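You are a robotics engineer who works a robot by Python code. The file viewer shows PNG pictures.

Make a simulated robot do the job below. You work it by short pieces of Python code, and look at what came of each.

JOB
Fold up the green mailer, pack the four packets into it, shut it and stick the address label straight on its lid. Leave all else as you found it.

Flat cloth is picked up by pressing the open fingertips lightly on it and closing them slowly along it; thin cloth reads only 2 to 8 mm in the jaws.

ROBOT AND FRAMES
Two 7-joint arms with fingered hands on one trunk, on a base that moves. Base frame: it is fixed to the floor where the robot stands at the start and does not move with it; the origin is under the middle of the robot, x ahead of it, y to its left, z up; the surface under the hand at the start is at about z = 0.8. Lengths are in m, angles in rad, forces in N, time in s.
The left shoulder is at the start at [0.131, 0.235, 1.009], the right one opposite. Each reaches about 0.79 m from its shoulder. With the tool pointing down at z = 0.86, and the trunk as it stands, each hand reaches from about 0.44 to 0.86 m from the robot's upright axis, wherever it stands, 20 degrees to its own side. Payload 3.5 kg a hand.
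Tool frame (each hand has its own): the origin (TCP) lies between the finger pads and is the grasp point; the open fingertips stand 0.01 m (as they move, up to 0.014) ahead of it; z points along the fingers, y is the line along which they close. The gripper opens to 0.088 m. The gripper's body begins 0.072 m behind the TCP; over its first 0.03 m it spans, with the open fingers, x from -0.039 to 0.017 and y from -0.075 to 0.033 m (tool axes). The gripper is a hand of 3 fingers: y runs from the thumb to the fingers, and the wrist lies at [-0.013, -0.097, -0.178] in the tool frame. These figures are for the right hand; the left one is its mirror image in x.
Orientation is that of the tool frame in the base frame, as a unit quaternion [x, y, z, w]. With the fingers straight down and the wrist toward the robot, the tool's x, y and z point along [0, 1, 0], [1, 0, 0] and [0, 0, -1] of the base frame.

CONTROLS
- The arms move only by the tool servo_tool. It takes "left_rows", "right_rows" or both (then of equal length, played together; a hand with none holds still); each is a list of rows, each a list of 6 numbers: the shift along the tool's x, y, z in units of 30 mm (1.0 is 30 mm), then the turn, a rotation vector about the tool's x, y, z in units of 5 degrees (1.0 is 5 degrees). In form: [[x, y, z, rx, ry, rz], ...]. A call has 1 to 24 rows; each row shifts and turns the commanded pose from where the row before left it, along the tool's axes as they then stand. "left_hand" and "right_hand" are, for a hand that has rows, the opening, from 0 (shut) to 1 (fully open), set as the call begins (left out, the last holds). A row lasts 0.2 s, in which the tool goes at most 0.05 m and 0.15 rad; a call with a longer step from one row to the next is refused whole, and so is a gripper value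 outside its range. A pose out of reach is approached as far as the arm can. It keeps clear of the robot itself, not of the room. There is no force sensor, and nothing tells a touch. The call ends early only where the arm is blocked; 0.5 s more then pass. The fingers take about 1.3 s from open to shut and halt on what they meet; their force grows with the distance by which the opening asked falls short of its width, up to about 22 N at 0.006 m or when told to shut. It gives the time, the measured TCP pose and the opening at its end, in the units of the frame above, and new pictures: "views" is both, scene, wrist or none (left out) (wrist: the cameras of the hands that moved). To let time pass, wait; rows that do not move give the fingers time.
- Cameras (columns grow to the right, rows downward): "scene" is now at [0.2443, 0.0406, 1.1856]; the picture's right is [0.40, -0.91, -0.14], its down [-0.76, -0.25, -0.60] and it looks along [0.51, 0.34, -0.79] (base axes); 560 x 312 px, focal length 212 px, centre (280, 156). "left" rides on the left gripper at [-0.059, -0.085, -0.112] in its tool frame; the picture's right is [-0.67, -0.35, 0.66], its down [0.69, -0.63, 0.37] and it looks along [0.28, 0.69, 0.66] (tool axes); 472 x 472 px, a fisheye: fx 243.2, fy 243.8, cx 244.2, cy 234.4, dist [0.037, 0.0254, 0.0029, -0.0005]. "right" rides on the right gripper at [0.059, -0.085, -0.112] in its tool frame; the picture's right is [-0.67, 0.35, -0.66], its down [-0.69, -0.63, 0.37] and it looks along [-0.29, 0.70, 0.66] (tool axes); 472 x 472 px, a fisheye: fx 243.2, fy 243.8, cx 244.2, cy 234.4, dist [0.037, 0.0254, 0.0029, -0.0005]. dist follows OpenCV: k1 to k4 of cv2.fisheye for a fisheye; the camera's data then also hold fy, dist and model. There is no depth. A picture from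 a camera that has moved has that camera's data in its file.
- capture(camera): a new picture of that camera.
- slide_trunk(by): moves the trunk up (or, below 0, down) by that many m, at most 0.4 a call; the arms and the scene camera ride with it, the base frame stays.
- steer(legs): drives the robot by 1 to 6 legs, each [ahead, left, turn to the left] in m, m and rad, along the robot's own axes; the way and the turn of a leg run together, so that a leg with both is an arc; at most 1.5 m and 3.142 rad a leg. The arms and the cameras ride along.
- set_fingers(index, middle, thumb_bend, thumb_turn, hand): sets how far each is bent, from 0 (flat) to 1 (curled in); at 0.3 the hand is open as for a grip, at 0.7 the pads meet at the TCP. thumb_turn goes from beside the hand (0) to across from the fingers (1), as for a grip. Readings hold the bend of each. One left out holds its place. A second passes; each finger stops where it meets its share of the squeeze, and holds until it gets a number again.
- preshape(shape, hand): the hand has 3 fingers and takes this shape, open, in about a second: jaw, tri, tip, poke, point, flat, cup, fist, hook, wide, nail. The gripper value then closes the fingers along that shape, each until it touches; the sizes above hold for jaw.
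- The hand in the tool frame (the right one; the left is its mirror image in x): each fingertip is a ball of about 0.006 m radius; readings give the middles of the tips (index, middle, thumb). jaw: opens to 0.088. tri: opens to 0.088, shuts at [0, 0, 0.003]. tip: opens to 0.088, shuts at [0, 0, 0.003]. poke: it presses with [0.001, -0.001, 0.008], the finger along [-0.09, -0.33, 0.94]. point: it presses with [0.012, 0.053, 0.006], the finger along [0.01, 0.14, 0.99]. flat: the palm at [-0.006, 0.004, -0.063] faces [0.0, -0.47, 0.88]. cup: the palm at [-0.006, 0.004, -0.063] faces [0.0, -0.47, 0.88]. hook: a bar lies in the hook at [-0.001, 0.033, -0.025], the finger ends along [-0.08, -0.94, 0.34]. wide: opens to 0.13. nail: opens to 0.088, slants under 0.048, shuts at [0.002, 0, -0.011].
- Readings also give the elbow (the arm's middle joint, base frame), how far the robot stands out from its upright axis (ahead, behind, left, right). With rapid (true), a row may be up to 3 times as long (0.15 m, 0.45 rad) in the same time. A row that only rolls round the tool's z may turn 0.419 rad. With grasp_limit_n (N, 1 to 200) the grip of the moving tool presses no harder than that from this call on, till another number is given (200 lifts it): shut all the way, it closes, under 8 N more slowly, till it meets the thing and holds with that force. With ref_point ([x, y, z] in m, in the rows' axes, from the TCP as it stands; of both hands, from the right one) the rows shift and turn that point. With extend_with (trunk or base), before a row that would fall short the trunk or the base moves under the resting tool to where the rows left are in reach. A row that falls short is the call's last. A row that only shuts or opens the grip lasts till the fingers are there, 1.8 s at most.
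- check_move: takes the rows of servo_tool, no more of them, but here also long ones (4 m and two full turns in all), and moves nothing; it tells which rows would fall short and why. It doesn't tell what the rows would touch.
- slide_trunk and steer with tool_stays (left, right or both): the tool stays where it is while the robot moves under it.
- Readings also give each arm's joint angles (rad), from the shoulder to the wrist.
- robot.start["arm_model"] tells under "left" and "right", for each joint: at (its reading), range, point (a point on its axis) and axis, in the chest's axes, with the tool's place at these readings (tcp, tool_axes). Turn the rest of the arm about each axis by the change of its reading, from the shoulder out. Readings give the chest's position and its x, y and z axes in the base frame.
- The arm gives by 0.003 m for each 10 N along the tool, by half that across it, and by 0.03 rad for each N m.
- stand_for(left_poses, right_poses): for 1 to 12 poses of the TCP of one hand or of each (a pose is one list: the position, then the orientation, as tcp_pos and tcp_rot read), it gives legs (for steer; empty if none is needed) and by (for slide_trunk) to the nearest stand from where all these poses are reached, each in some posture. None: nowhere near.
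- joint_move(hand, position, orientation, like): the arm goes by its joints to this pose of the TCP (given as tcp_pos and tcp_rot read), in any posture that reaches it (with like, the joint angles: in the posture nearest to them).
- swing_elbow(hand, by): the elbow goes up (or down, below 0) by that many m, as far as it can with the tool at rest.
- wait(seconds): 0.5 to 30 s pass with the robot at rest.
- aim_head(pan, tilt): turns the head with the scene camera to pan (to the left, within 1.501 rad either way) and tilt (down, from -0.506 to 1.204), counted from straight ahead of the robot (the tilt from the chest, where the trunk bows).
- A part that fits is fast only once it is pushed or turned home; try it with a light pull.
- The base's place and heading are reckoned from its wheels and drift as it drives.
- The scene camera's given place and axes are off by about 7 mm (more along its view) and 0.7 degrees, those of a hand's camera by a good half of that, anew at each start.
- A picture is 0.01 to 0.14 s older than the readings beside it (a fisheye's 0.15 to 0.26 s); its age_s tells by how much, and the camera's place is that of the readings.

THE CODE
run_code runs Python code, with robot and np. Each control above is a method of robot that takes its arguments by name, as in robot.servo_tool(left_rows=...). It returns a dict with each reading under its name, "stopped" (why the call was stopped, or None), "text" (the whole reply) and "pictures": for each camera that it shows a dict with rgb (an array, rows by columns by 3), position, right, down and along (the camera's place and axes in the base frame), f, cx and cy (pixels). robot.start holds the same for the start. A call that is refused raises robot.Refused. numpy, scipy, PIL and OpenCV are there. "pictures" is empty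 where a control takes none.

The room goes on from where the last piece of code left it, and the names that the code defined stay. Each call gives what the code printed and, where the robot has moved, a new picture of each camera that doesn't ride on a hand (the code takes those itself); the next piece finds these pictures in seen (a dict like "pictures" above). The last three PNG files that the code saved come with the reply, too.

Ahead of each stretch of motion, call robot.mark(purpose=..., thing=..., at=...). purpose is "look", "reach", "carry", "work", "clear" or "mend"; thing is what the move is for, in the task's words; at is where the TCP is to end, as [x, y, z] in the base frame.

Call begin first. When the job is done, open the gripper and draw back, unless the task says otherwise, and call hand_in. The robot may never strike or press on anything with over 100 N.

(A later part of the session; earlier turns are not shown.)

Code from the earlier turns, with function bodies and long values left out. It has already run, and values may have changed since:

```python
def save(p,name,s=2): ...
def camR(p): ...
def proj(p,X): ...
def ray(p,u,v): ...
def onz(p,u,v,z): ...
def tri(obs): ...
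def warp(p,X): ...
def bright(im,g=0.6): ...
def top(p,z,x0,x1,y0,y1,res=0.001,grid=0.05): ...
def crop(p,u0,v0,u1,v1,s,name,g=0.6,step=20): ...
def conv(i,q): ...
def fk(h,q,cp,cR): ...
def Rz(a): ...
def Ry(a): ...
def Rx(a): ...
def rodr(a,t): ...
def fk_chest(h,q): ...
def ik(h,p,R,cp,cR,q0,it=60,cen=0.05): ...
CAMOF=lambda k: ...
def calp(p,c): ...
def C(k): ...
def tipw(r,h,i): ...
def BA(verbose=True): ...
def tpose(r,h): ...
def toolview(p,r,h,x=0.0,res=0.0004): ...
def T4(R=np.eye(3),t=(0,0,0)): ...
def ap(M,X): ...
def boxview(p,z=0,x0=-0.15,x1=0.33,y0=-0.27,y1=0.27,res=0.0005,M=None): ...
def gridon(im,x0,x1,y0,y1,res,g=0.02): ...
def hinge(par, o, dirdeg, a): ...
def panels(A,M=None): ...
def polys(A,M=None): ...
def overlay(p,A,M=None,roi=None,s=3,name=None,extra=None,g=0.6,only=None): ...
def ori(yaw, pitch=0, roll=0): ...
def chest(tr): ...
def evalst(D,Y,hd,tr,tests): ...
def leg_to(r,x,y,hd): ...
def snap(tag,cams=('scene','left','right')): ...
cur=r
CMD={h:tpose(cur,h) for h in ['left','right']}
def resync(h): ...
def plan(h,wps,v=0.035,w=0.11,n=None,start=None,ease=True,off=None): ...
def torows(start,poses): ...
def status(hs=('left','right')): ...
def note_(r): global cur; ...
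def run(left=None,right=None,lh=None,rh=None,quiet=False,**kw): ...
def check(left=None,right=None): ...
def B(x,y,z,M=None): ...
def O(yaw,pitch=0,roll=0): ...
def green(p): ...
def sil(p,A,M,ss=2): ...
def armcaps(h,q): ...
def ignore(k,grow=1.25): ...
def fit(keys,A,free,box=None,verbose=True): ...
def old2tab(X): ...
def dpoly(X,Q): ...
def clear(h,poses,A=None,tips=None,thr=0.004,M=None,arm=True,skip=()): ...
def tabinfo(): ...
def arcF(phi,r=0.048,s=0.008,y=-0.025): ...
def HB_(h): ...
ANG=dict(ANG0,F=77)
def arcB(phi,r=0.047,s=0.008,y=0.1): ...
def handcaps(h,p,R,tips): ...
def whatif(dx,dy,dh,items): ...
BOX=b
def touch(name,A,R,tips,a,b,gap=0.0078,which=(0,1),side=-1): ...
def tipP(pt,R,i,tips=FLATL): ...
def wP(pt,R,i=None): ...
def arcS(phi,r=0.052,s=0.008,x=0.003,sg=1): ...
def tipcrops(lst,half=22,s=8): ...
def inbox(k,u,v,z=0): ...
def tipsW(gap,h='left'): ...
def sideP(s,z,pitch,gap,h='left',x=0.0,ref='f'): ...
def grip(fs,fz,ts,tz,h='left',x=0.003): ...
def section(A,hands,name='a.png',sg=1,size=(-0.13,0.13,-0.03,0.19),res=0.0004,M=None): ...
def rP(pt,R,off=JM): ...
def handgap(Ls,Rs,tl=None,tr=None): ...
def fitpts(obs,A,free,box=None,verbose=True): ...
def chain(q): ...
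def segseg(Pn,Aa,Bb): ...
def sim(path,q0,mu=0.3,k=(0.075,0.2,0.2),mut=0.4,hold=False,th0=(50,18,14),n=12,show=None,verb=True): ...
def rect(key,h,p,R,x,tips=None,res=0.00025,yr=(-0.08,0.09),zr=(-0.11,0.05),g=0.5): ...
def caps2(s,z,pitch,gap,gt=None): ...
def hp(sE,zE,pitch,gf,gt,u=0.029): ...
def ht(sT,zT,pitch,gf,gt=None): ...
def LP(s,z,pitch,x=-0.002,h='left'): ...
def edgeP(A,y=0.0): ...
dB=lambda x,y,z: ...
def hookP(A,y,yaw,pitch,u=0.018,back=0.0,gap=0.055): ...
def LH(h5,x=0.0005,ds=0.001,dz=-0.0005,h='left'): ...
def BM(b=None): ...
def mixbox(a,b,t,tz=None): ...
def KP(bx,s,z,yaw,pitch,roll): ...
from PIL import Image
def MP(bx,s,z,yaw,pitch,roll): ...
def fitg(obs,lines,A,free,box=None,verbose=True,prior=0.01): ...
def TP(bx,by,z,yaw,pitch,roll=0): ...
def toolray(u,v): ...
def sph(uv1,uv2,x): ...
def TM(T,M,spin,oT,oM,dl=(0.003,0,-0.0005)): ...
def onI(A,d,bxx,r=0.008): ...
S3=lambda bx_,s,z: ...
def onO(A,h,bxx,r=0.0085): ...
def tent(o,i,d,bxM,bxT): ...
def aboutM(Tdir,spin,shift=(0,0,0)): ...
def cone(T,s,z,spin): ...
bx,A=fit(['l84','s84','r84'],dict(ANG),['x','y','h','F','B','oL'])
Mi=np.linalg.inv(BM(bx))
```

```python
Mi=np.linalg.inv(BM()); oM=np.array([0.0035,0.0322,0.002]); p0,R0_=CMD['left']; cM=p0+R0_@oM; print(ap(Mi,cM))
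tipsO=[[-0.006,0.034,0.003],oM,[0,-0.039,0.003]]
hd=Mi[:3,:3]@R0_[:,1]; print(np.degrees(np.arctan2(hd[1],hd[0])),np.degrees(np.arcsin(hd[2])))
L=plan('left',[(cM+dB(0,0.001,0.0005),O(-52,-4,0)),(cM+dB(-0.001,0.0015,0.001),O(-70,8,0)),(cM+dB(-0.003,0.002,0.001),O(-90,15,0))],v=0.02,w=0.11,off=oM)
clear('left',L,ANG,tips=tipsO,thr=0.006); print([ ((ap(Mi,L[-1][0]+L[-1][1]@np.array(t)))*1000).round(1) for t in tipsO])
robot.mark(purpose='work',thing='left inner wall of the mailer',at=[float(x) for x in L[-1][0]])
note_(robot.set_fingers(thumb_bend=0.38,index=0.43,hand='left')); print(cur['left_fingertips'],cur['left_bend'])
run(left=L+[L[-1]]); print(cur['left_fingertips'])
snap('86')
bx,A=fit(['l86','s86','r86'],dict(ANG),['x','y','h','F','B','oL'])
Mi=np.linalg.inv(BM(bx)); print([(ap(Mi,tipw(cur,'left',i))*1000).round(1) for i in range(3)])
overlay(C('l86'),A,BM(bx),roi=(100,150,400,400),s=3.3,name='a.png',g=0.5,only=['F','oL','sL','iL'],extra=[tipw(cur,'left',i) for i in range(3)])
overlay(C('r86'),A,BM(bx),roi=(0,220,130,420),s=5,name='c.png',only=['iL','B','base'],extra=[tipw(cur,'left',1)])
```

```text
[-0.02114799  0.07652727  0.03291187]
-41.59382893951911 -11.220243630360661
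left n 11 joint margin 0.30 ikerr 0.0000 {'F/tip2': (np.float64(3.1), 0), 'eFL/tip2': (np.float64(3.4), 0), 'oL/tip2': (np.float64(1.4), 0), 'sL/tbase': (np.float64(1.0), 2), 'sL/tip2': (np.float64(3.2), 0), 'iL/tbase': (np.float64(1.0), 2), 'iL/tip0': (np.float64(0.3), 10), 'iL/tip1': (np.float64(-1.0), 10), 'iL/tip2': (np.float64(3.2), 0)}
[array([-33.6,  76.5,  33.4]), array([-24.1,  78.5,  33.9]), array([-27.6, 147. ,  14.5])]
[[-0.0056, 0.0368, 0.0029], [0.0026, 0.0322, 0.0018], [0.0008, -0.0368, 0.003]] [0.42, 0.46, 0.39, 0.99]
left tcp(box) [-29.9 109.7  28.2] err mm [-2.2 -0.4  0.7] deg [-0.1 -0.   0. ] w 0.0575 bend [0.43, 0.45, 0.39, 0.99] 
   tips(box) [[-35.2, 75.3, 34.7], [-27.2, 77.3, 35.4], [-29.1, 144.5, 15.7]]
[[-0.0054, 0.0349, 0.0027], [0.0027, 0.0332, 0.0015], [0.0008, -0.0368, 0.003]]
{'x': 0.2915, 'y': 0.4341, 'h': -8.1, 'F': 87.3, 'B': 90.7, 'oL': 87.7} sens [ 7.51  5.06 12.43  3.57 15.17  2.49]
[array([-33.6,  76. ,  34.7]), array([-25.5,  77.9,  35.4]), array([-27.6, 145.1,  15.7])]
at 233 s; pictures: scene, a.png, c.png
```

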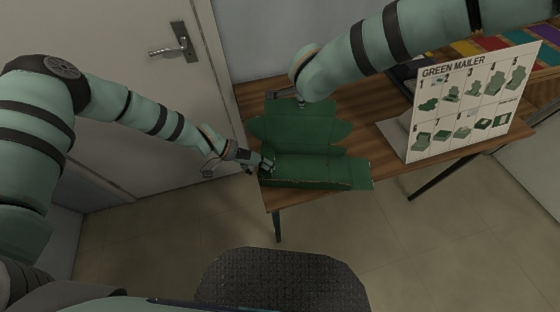

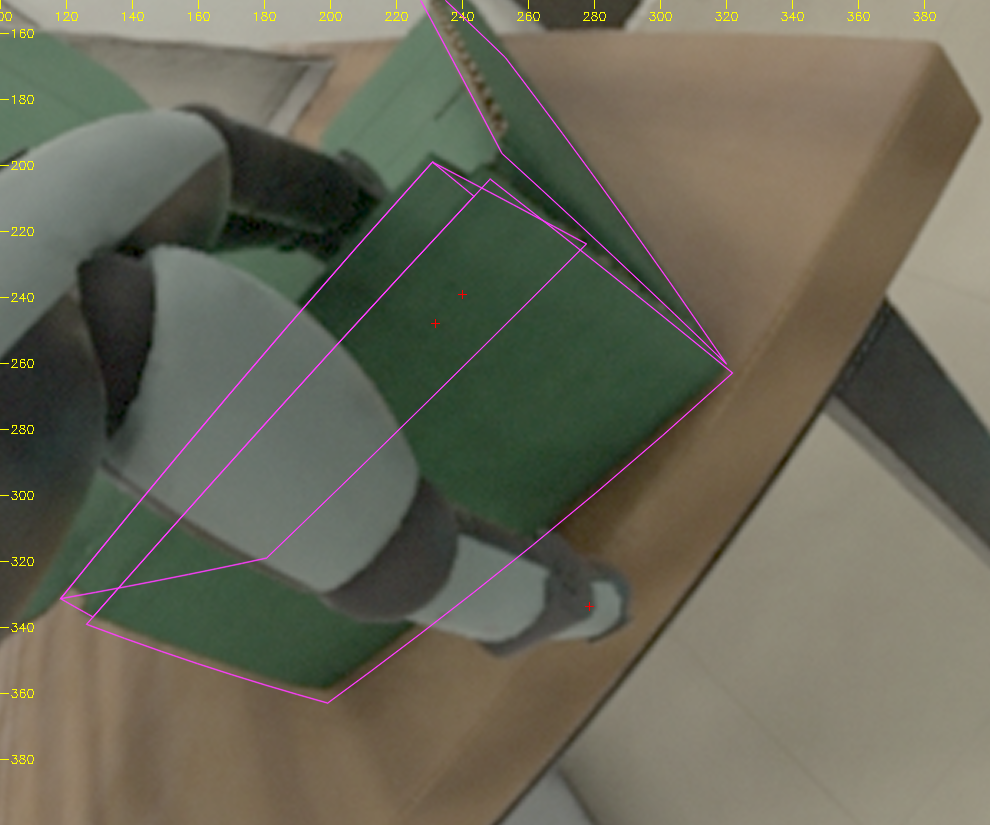

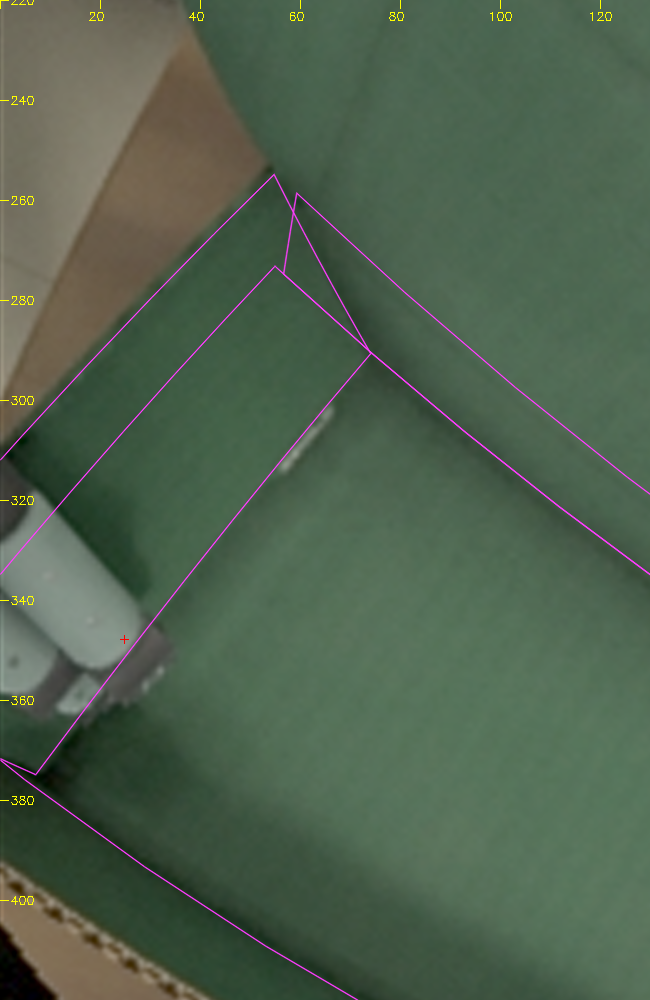

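```python
BOX.update(x=0.2922,y=0.4340,h=-8.1); ANG.update(F=87,oL=88,iL=135)
p0,R0_=CMD['left']
L=plan('left',[(p0+dB(0,-0.001,-0.001),O(-90,15,0)),(p0+dB(0,-0.002,-0.006),O(-90,11,0))],n=8,ease=False)
robot.mark(purpose='work',thing='left inner wall of the mailer',at=[float(x) for x in L[-1][0]])
run(left=L+[L[-1]]*2,lh=0.0); print(cur['left_fingertips'],cur['left_shape'])
snap('87')
bx,A=fit(['l87','s87','r87'],dict(ANG),['x','y','h','F','B','oL'])
Mi=np.linalg.inv(BM(bx)); print([(ap(Mi,tipw(cur,'left',i))*1000).round(1) for i in range(3)])
overlay(C('l87'),A,BM(bx),roi=(100,150,400,400),s=3.3,name='a.png',g=0.5,only=['F','oL','sL'],extra=[tipw(cur,'left',i) for i in range(3)])
overlay(C('r87'),A,BM(bx),roi=(0,220,130,420),s=5,name='c.png',only=['iL','B','base'],extra=[tipw(cur,'left',1)])
crop(C('s87'),235,130,300,195,13,'b.png',step=10)
```

```text
left tcp(box) [-29.1 108.6  22.7] err mm [-2.4 -0.3  1.2] deg [-0.1  0.1  0. ] w 0.0425 bend [0.43, 0.44, 0.51, 1.0] 
   tips(box) [[-34.3, 73.2, 26.7], [-20.2, 74.2, 26.6], [-28.9, 125.7, 17.1]]
[[-0.0052, 0.0355, 0.0029], [0.0089, 0.0345, 0.0027], [0.0002, -0.0179, 0.0022]] wide
{'x': 0.2933, 'y': 0.4327, 'h': -7.9, 'F': 86.3, 'B': 91.1, 'oL': 88.0} sens [ 7.94  4.96 12.7   3.85 15.42  3.02]
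[array([-35.3,  74.5,  26.7]), array([-21.2,  75.4,  26.6]), array([-29.7, 127. ,  17.1])]
at 236 s; pictures: scene, a.png, c.png, b.png
```

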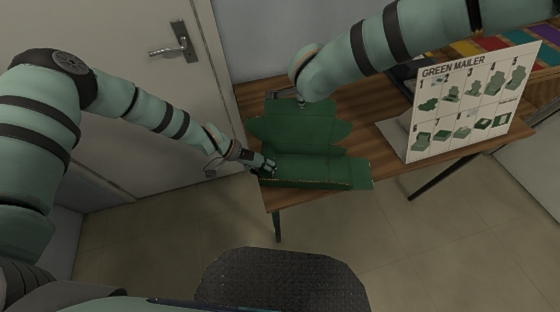

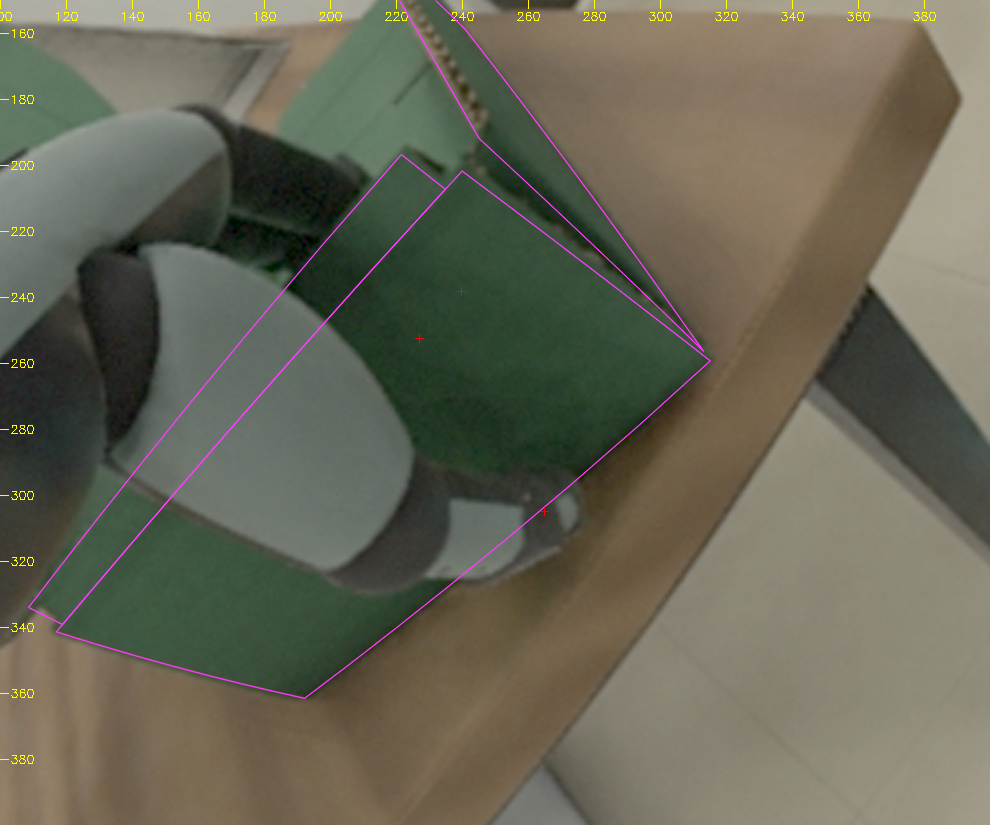

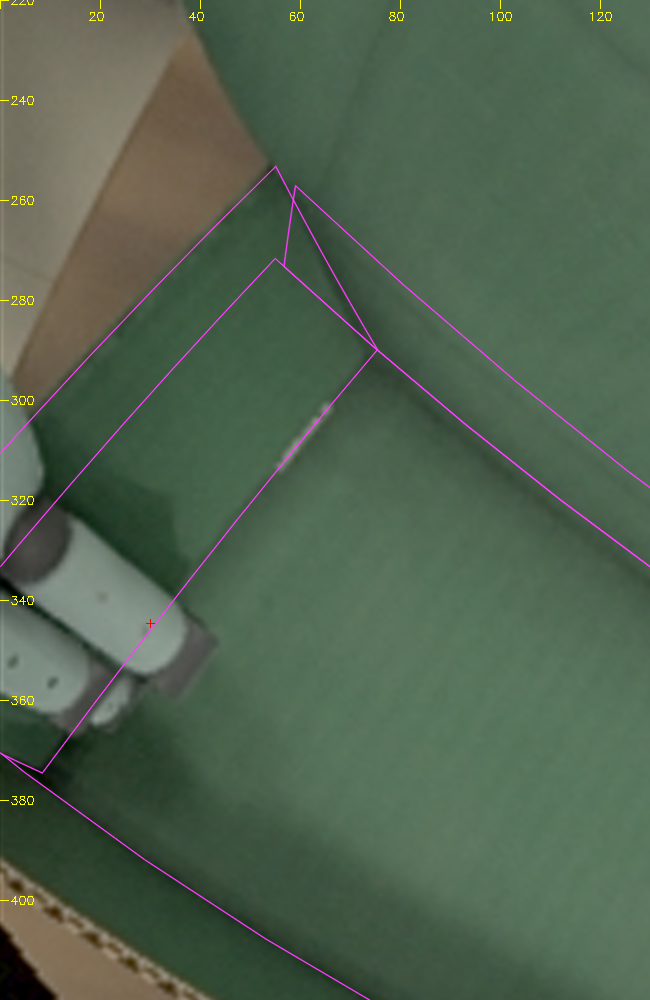

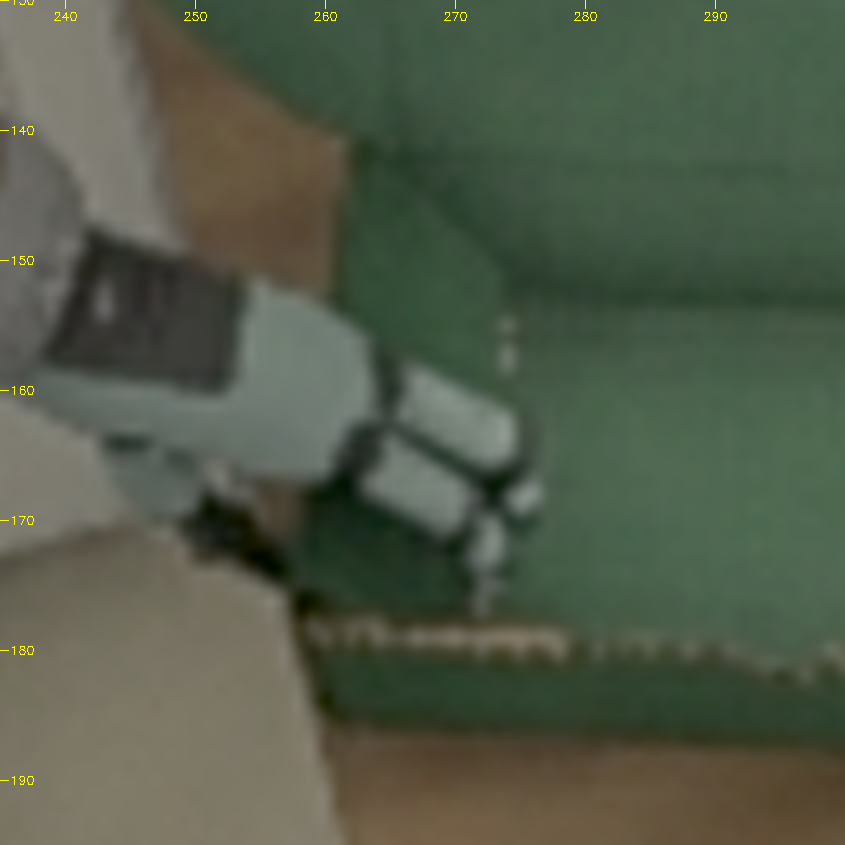

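```python
for k in range(2):
    note_(robot.wait(seconds=1.0)); print(cur['left_fingertips'],cur['left_bend'],cur['left_gripper_width'])
status(['left'])
snap('88')
overlay(C('l88'),ANG,roi=(100,150,400,400),s=3.3,name='a.png',g=0.5,only=['F','oL','sL'],extra=[tipw(cur,'left',i) for i in range(3)])
overlay(C('r88'),ANG,roi=(0,220,130,420),s=5,name='c.png',only=['iL','B','base'],extra=[tipw(cur,'left',1)])
```

```text
[[-0.0047, 0.0252, 0.0033], [0.009, 0.0246, 0.0028], [-0.0007, 0.0006, -0.0025]] [0.53, 0.53, 0.76, 1.0] 0.0235
[[-0.0034, 0.0235, 0.0034], [0.0092, 0.0235, 0.0019], [-0.0007, 0.0006, -0.0025]] [0.53, 0.54, 0.75, 1.0] 0.0228
left tcp(box) [-30.7 110.8  19.9] err mm [-4.   1.9 -1.6] deg [0.2 0.  0. ] w 0.0228 bend [0.53, 0.54, 0.75, 1.0] 
   tips(box) [[-34.1, 87.1, 21.0], [-21.5, 87.3, 22.4], [-31.4, 110.7, 22.5]]
at 238 s; pictures: scene, a.png, c.png
```

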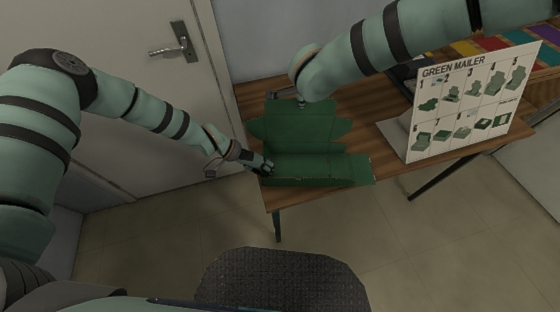

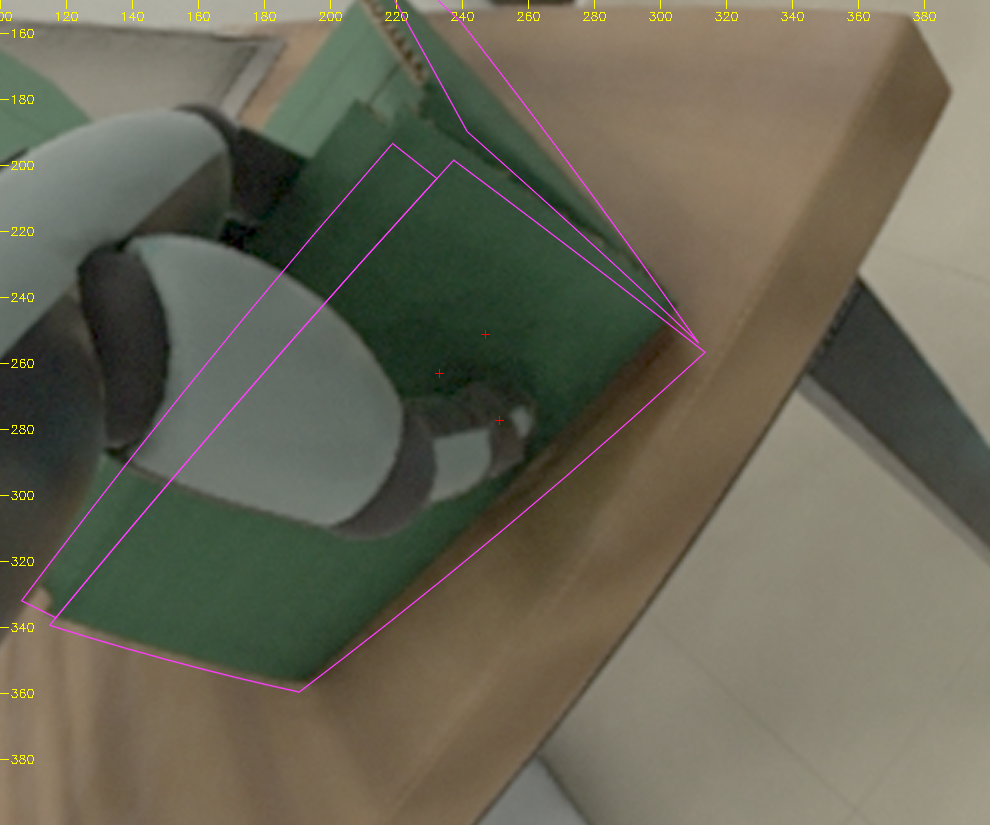

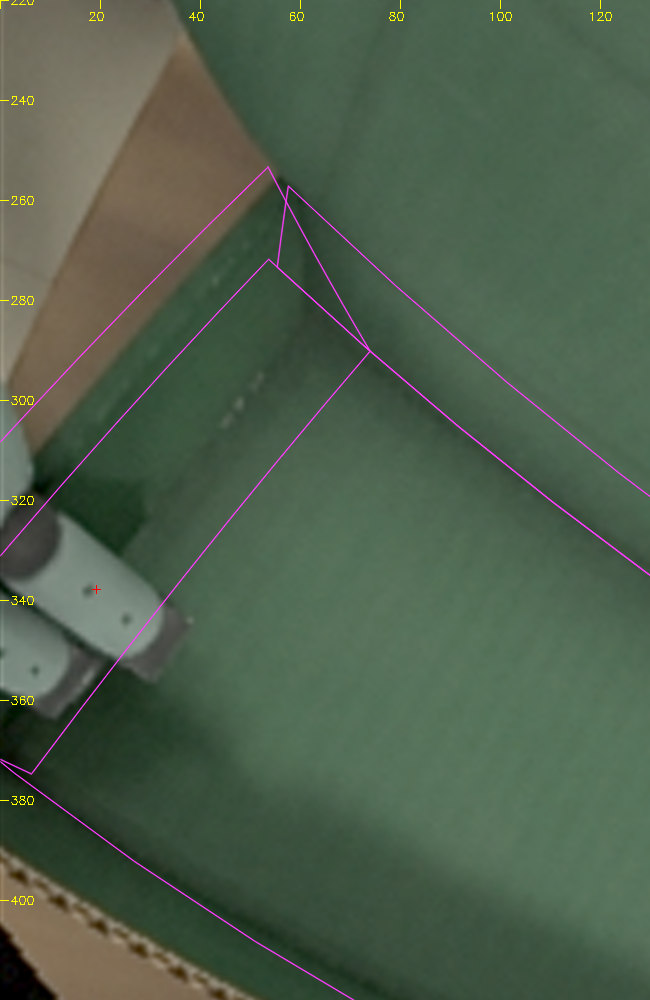

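```python
bx,A=fit(['l88','s88','r88'],dict(ANG,oL=90,iL=163,sL=12),['x','y','h','F','B','oL','rx'],box=dict(BOX,y=0.427,h=-5))
Mi=np.linalg.inv(BM(bx)); print([(ap(Mi,tipw(cur,'left',i))*1000).round(1) for i in range(3)]); status()
overlay(C('l88'),A,BM(bx),roi=(80,140,330,380),s=4,name='a.png',g=0.5,only=['F','oL','sL'],extra=[tipw(cur,'left',i) for i in range(3)])
crop(C('l88'),170,150,270,230,10,'b.png',g=0.4,step=10)
crop(C('r88'),0,240,90,370,8,'c.png',g=0.45,step=10)
```

```text
{'x': 0.297, 'y': 0.4292, 'h': -4.8, 'F': 87.7, 'B': 92.0, 'oL': 89.4, 'rx': 0.8} sens [ 7.95  4.85 13.09  4.18 15.67  2.75 10.94]
[array([-34.2,  93.6,  19.7]), array([-21.6,  93.2,  21.1]), array([-30.1, 117. ,  20.8])]
left tcp(box) [-30.7 110.8  19.9] err mm [-4.   1.9 -1.6] deg [0.2 0.  0. ] w 0.0228 bend [0.53, 0.54, 0.75, 1.0] 
   tips(box) [[-34.1, 87.1, 21.0], [-21.5, 87.3, 22.4], [-31.4, 110.7, 22.5]]
right tcp(box) [ 76.2  -2.9 225.1] err mm [-2.2 -1.3  3.7] deg [ 0.1 -0.4  0.4] w 0.0004 bend [0.71, 0.71, 0.67, 1.0] 
   tips(box) [[77.5, 1.7, 222.1], [77.9, -11.9, 222.5], [68.3, -3.1, 222.5]]
at 238 s; pictures: a.png, b.png, c.png
```

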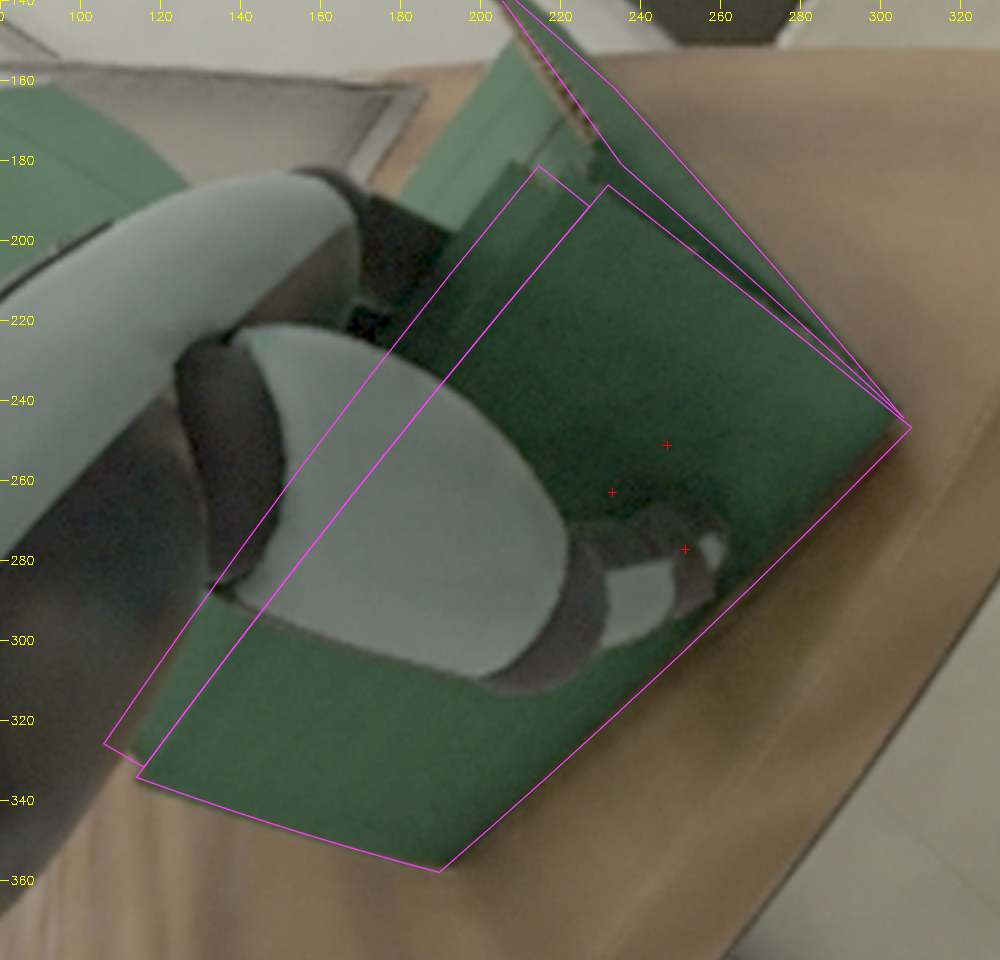

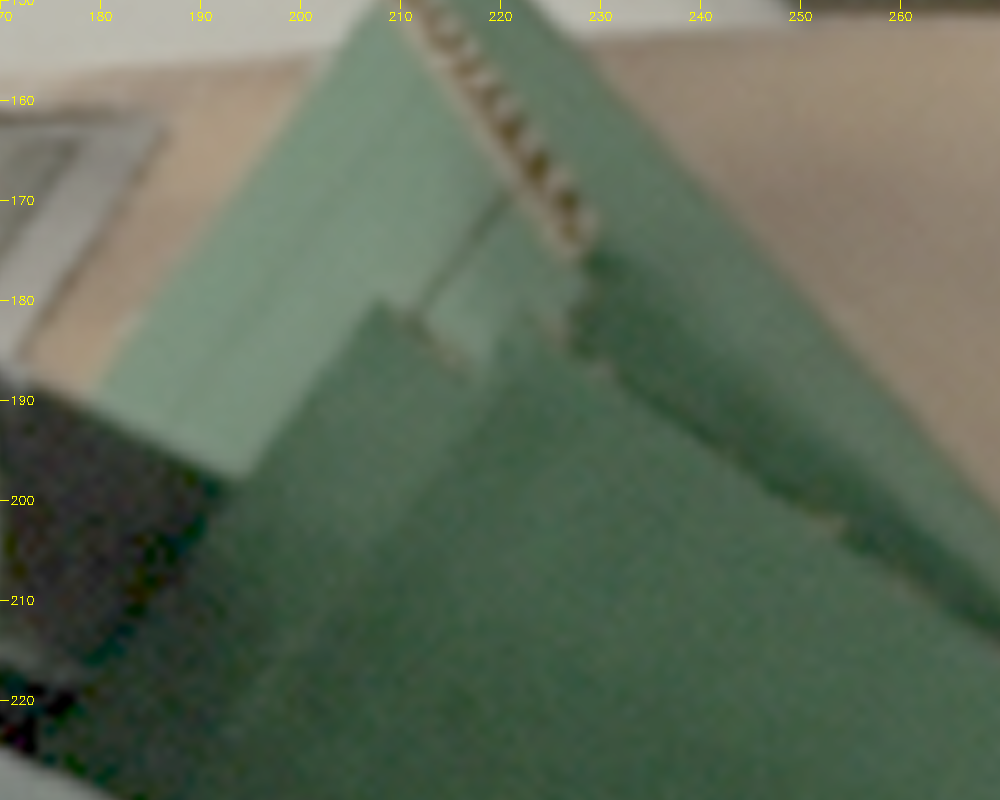

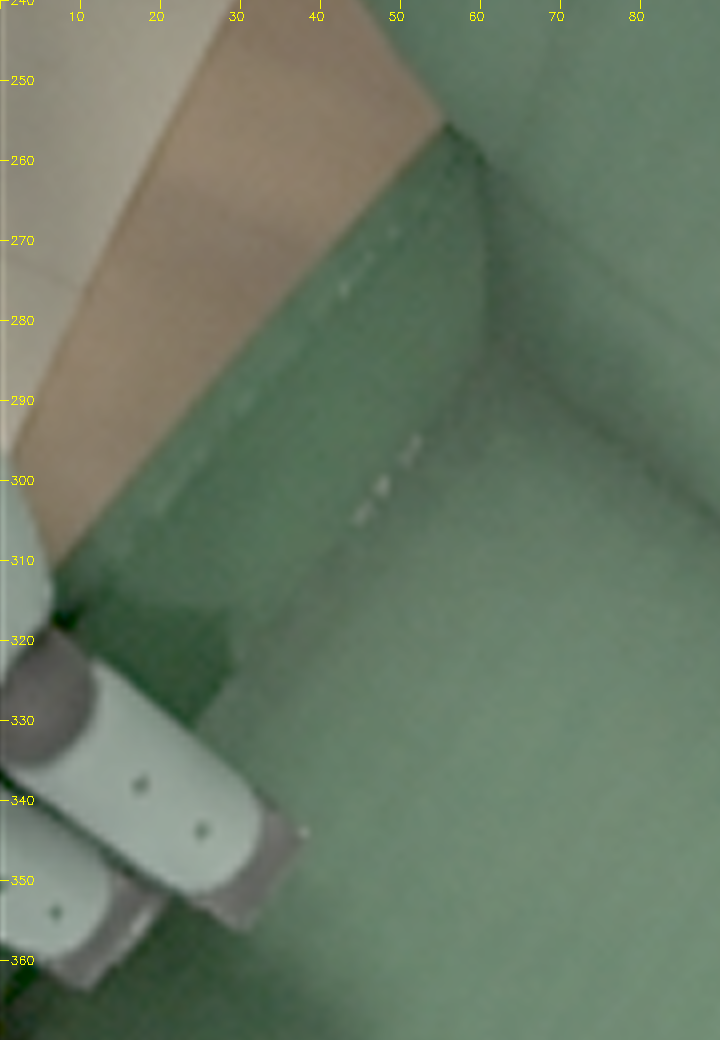

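```python
crop(C('r88'),100,340,260,472,6,'a.png',step=10)
obs=[('l88','F',(0.064,-0.1085,-0.001),(228,174.5)),('l88','oL',(0.065,0.0645,-0.002),(223,182)),('l88','oL',(0,0.0645,-0.002),(304,244)),('l88','oL',(0,-0.0645,-0.002),(189,356)),('l88','oL',(0.065,-0.0645,-0.002),(113,332)),
('l88','sL',(0.008,0.061,-0.002),(208,180)),('l88','sL',(0,0.061,-0.002),(217,188)),
('r88','iL',(0.064,-0.045,-0.002),(52.5,294.5)),('r88','iL',(0.064,-0.023,-0.002),(44.5,305.5)),('r88','oL',(0.065,-0.0645,-0.002),(55.5,255.5))]
lines=[('r88','sL',(0.008,-0.061,-0.002),(0.008,0.061,-0.002),[(43,276),(30,291),(20,303)]),('r88','sL',(0,-0.061,-0.002),(0,0.061,-0.002),[(40,272),(25,289),(10,307)]),
('l88','F',(0.064,-0.11,-0.001),(0.064,0.11,-0.001),[(213,152)])]
bx2,A2=fitg(obs,lines,dict(A,sL=50,iL=125),['x','y','z','h','F','oL','sL','iL'],box=bx,prior=0.05)
Mi=np.linalg.inv(BM(bx2)); print([(ap(Mi,tipw(cur,'left',i))*1000).round(1) for i in range(3)])
F_,_=panels(A2); print('tab tip',ap(F_['iL'],(0.065,0,-0.001)),'crease',ap(F_['iL'],(0,0,0)))
overlay(C('r88'),A2,BM(bx2),roi=(0,240,90,370),s=8,name='b.png',g=0.45,only=['iL','sL','base'])
overlay(C('l88'),A2,BM(bx2),roi=(170,150,270,230),s=10,name='c.png',g=0.45,only=['oL','sL','F'])
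```

```text
{'x': (0.2964, 1.0), 'y': (0.4263, 0.9), 'z': (0.8066, 0.6), 'h': (-5.2, 0.5), 'F': (88.2, 0.6), 'oL': (88.1, 0.8), 'sL': (46.4, 5.6), 'iL': (127.1, 5.3)} 
 res [ 0.6  0.8  2.6  1.  -0.5  0.1 -3.9 -0.2 -4.5  0.8 -0.1 -4.   1.4 -1.7
  3.  -3.2 -0.5  0.3  1.1 -2.1 -0.   0.1  0.2  0.1  0.2  0.2 -0.2]
[array([-34.5,  96.1,  15.6]), array([-21.9,  95.8,  17. ]), array([-30.6, 119.6,  16.7])]
tab tip [-3.09328243e-18  9.70690944e-02  6.51856779e-03] crease [-7.62810232e-19  1.07564608e-01  7.06734132e-02]
at 238 s; pictures: a.png, b.png, c.png
```

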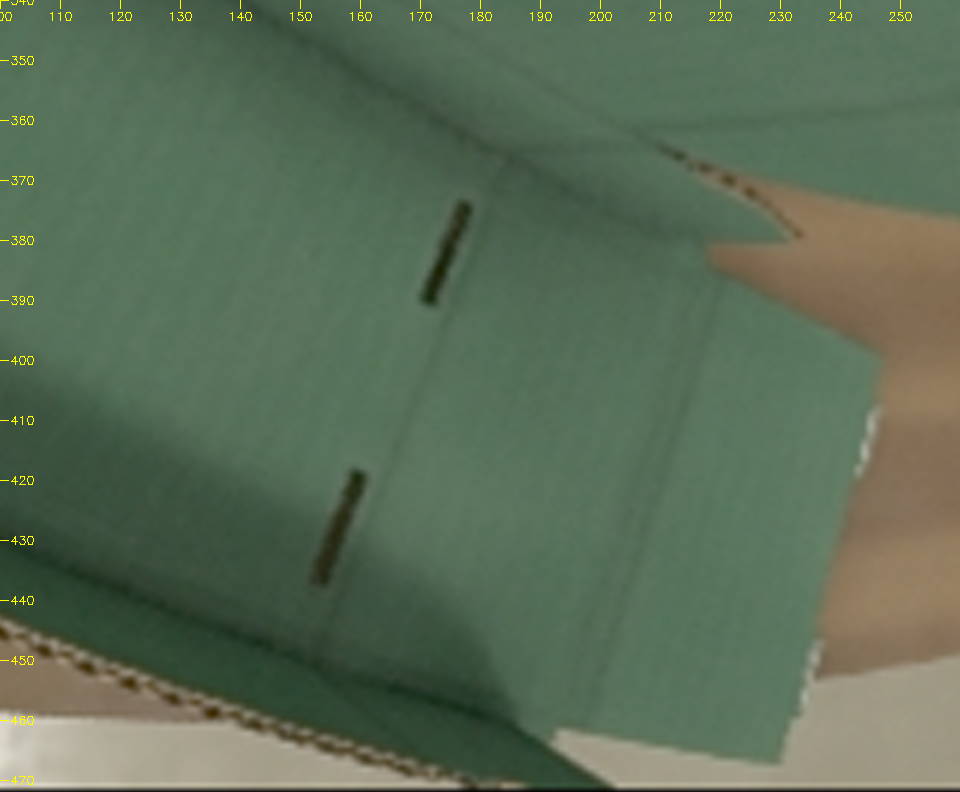

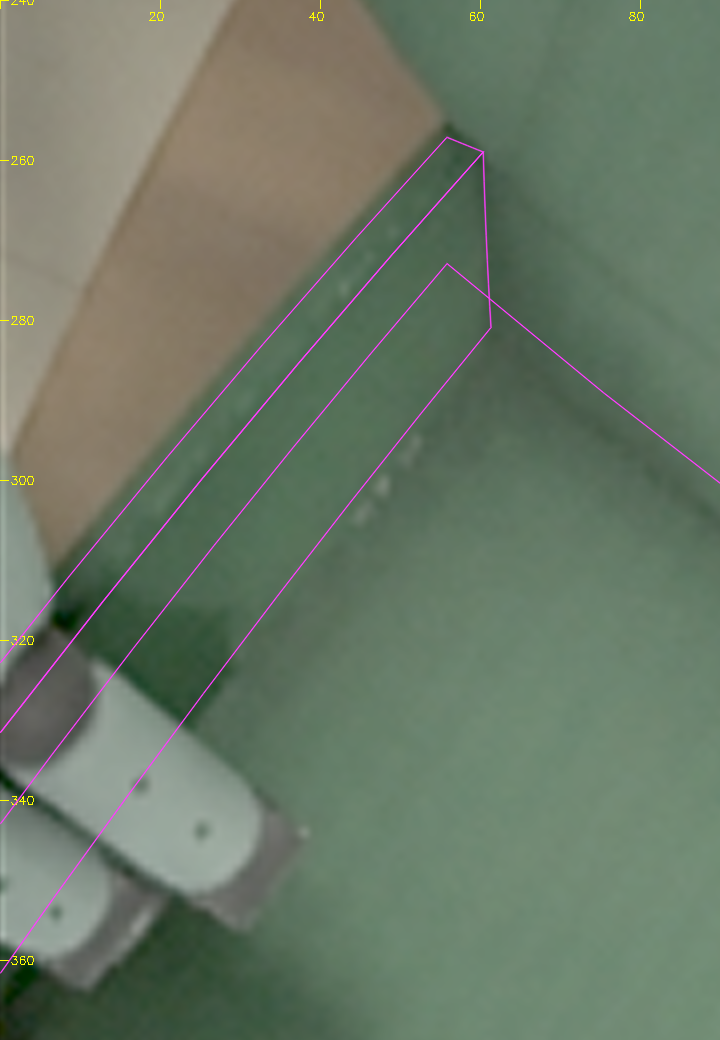

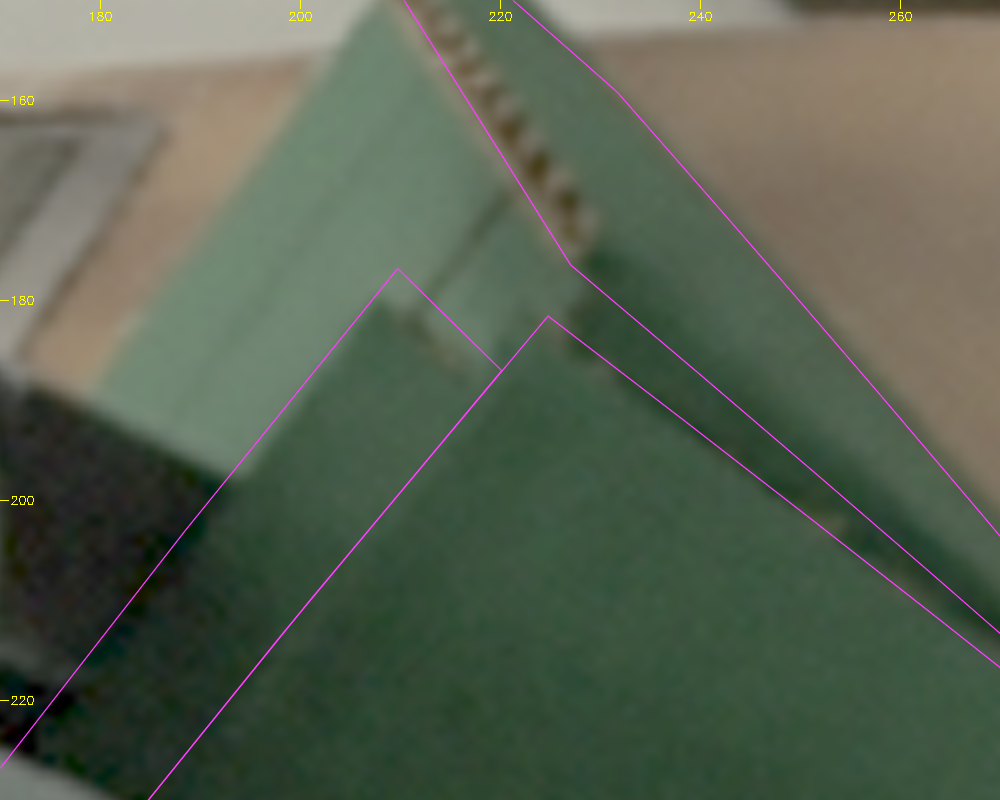

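```python
BOX.update(x=0.2964,y=0.4265,h=-5.2); ANG.update(F=88,oL=89,sL=45,iL=128)
p0,R0_=CMD['left']
L=plan('left',[(p0+dB(0,0.001,-0.014),R0_)],n=6)
robot.mark(purpose='work',thing='top of the left side wall',at=[float(x) for x in L[-1][0]])
run(left=L+[L[-1]]*2); print(cur['left_fingertips'],cur['left_gripper_width']); status(['right'])
snap('89')
crop(C('l89'),80,140,330,380,4,'a.png',g=0.45)
crop(C('r89'),0,240,100,370,8,'b.png',g=0.45,step=10)
crop(C('s89'),235,130,300,195,13,'c.png',step=10)
print(cur['text'][:300])
```

```text
left tcp(box) [-29.2 118.9  13.3] err mm [-3.1  0.8  5.8] deg [0.3 0.  0.1] w 0.0221 bend [0.55, 0.56, 0.77, 1.0] 
   tips(box) [[-34.8, 96.1, 14.3], [-21.7, 94.7, 15.5], [-30.9, 117.1, 15.4]]
[[-0.0045, 0.0229, 0.0033], [0.0087, 0.0238, 0.0023], [-0.0016, 0.0023, -0.0017]] 0.0221
right tcp(box) [ 71.3  -1.4 225. ] err mm [-2.  -3.   3.6] deg [ 0.1 -0.4  0.4] w 0.0004 bend [0.71, 0.71, 0.67, 1.0] 
   tips(box) [[72.9, 3.1, 222.0], [72.6, -10.5, 222.4], [63.5, -1.3, 222.4]]
t: 240.1
left_tcp_pos: [0.2781, 0.5476, 0.8158]
left_tcp_rot: [0.993, -0.069, -0.007, 0.093]
left_gripper_width: 0.0221
left_shape: wide
left_bend: [0.55, 0.56, 0.77, 1.0]
left_fingertips: [[-0.0045, 0.0229, 0.0033], [0.0087, 0.0238, 0.0023], [-0.0016, 0.0023, -0.0017]]
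left_joint angles: [1.497, 0.
at 240 s; pictures: scene, a.png, b.png, c.png
```

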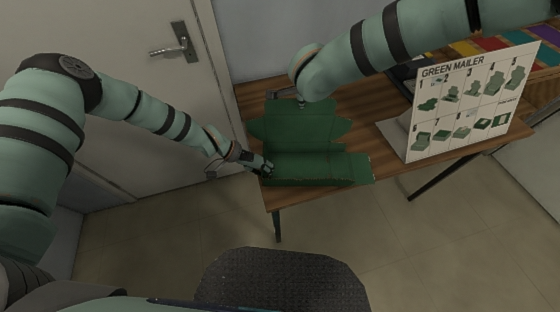

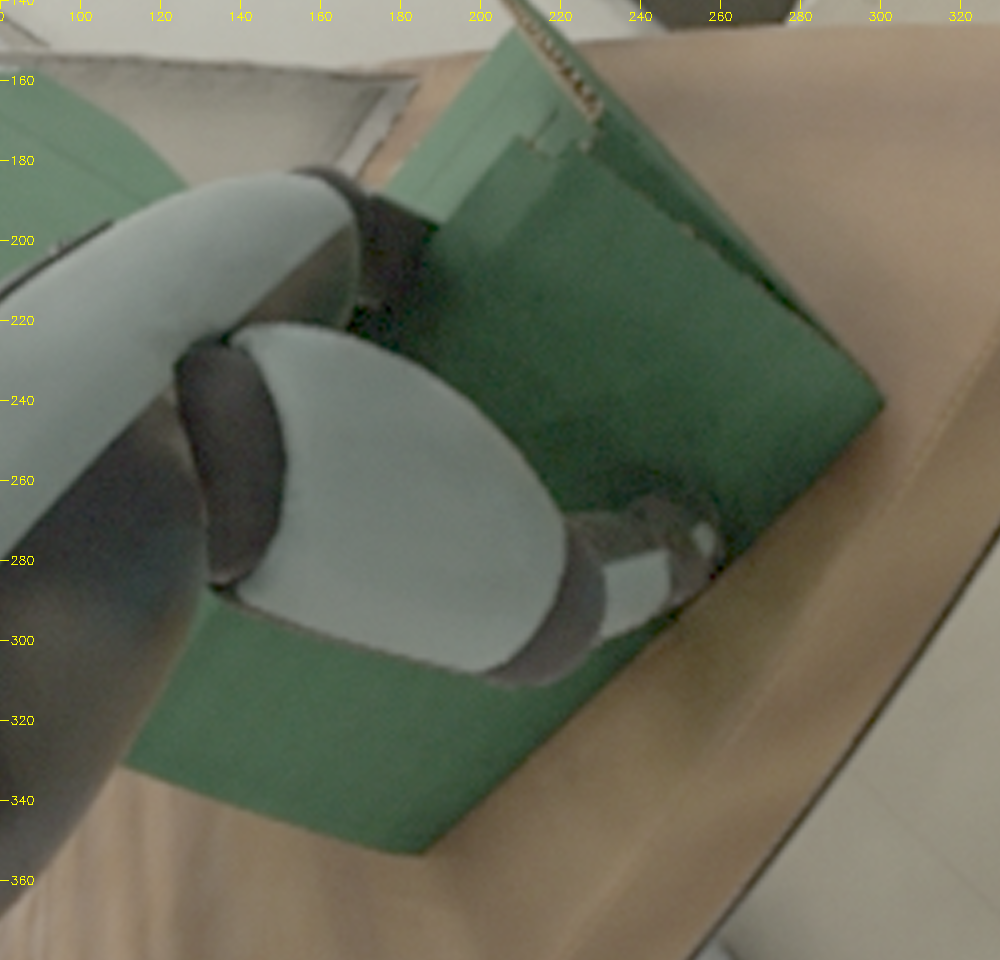

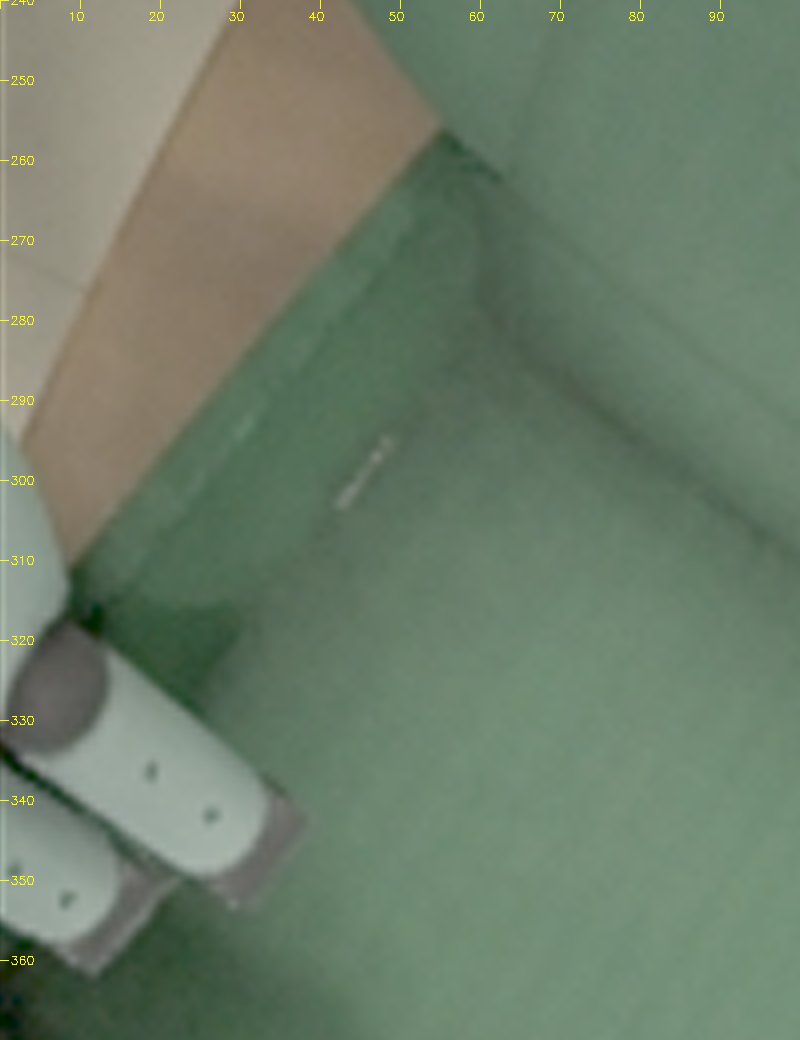

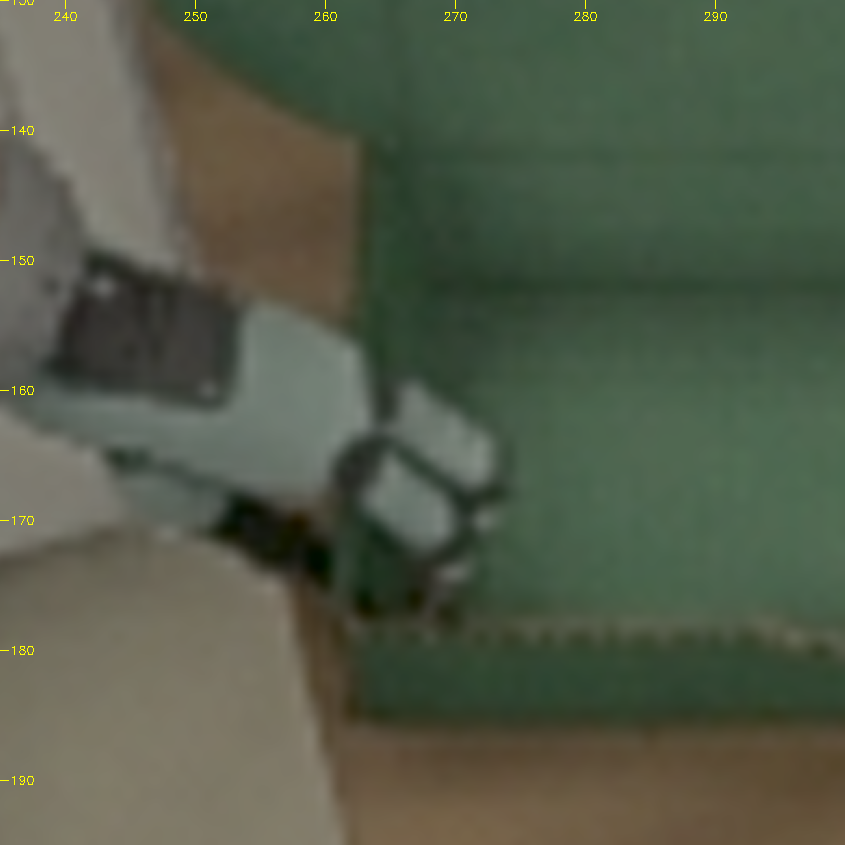

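```python
p0,R0_=CMD['left']
L=plan('left',[(p0+dB(0,0.0,-0.008),R0_)],n=4)
run(left=L+[L[-1]]*2); print(cur['left_fingertips'],cur['left_gripper_width'])
snap('90')
def side(imgs,name):
    H=max(i.shape[0] for i in imgs); Image.fromarray(np.hstack([np.pad(i,((0,H-i.shape[0]),(0,6),(0,0))) for i in imgs])).save(name)
side([crop(C(k),185,145,255,215,7,None,g=0.4,step=10) for k in ('l88','l89','l90')],'a.png')
side([crop(C(k),5,245,75,325,7,None,g=0.45,step=10) for k in ('r88','r89','r90')],'b.png')
```

```text
left tcp(box) [-29.4 120.3  12.6] err mm [-3.4  2.2 13.1] deg [0.6 0.2 0.4] w 0.0216 bend [0.58, 0.58, 0.79, 1.0] 
   tips(box) [[-35.5, 99.3, 14.2], [-21.1, 98.4, 14.8], [-30.7, 117.9, 14.5]]
[[-0.0051, 0.0212, 0.0023], [0.0093, 0.0216, 0.0017], [-0.0012, 0.0028, -0.0014]] 0.0216
at 241 s; pictures: scene, a.png, b.png
```

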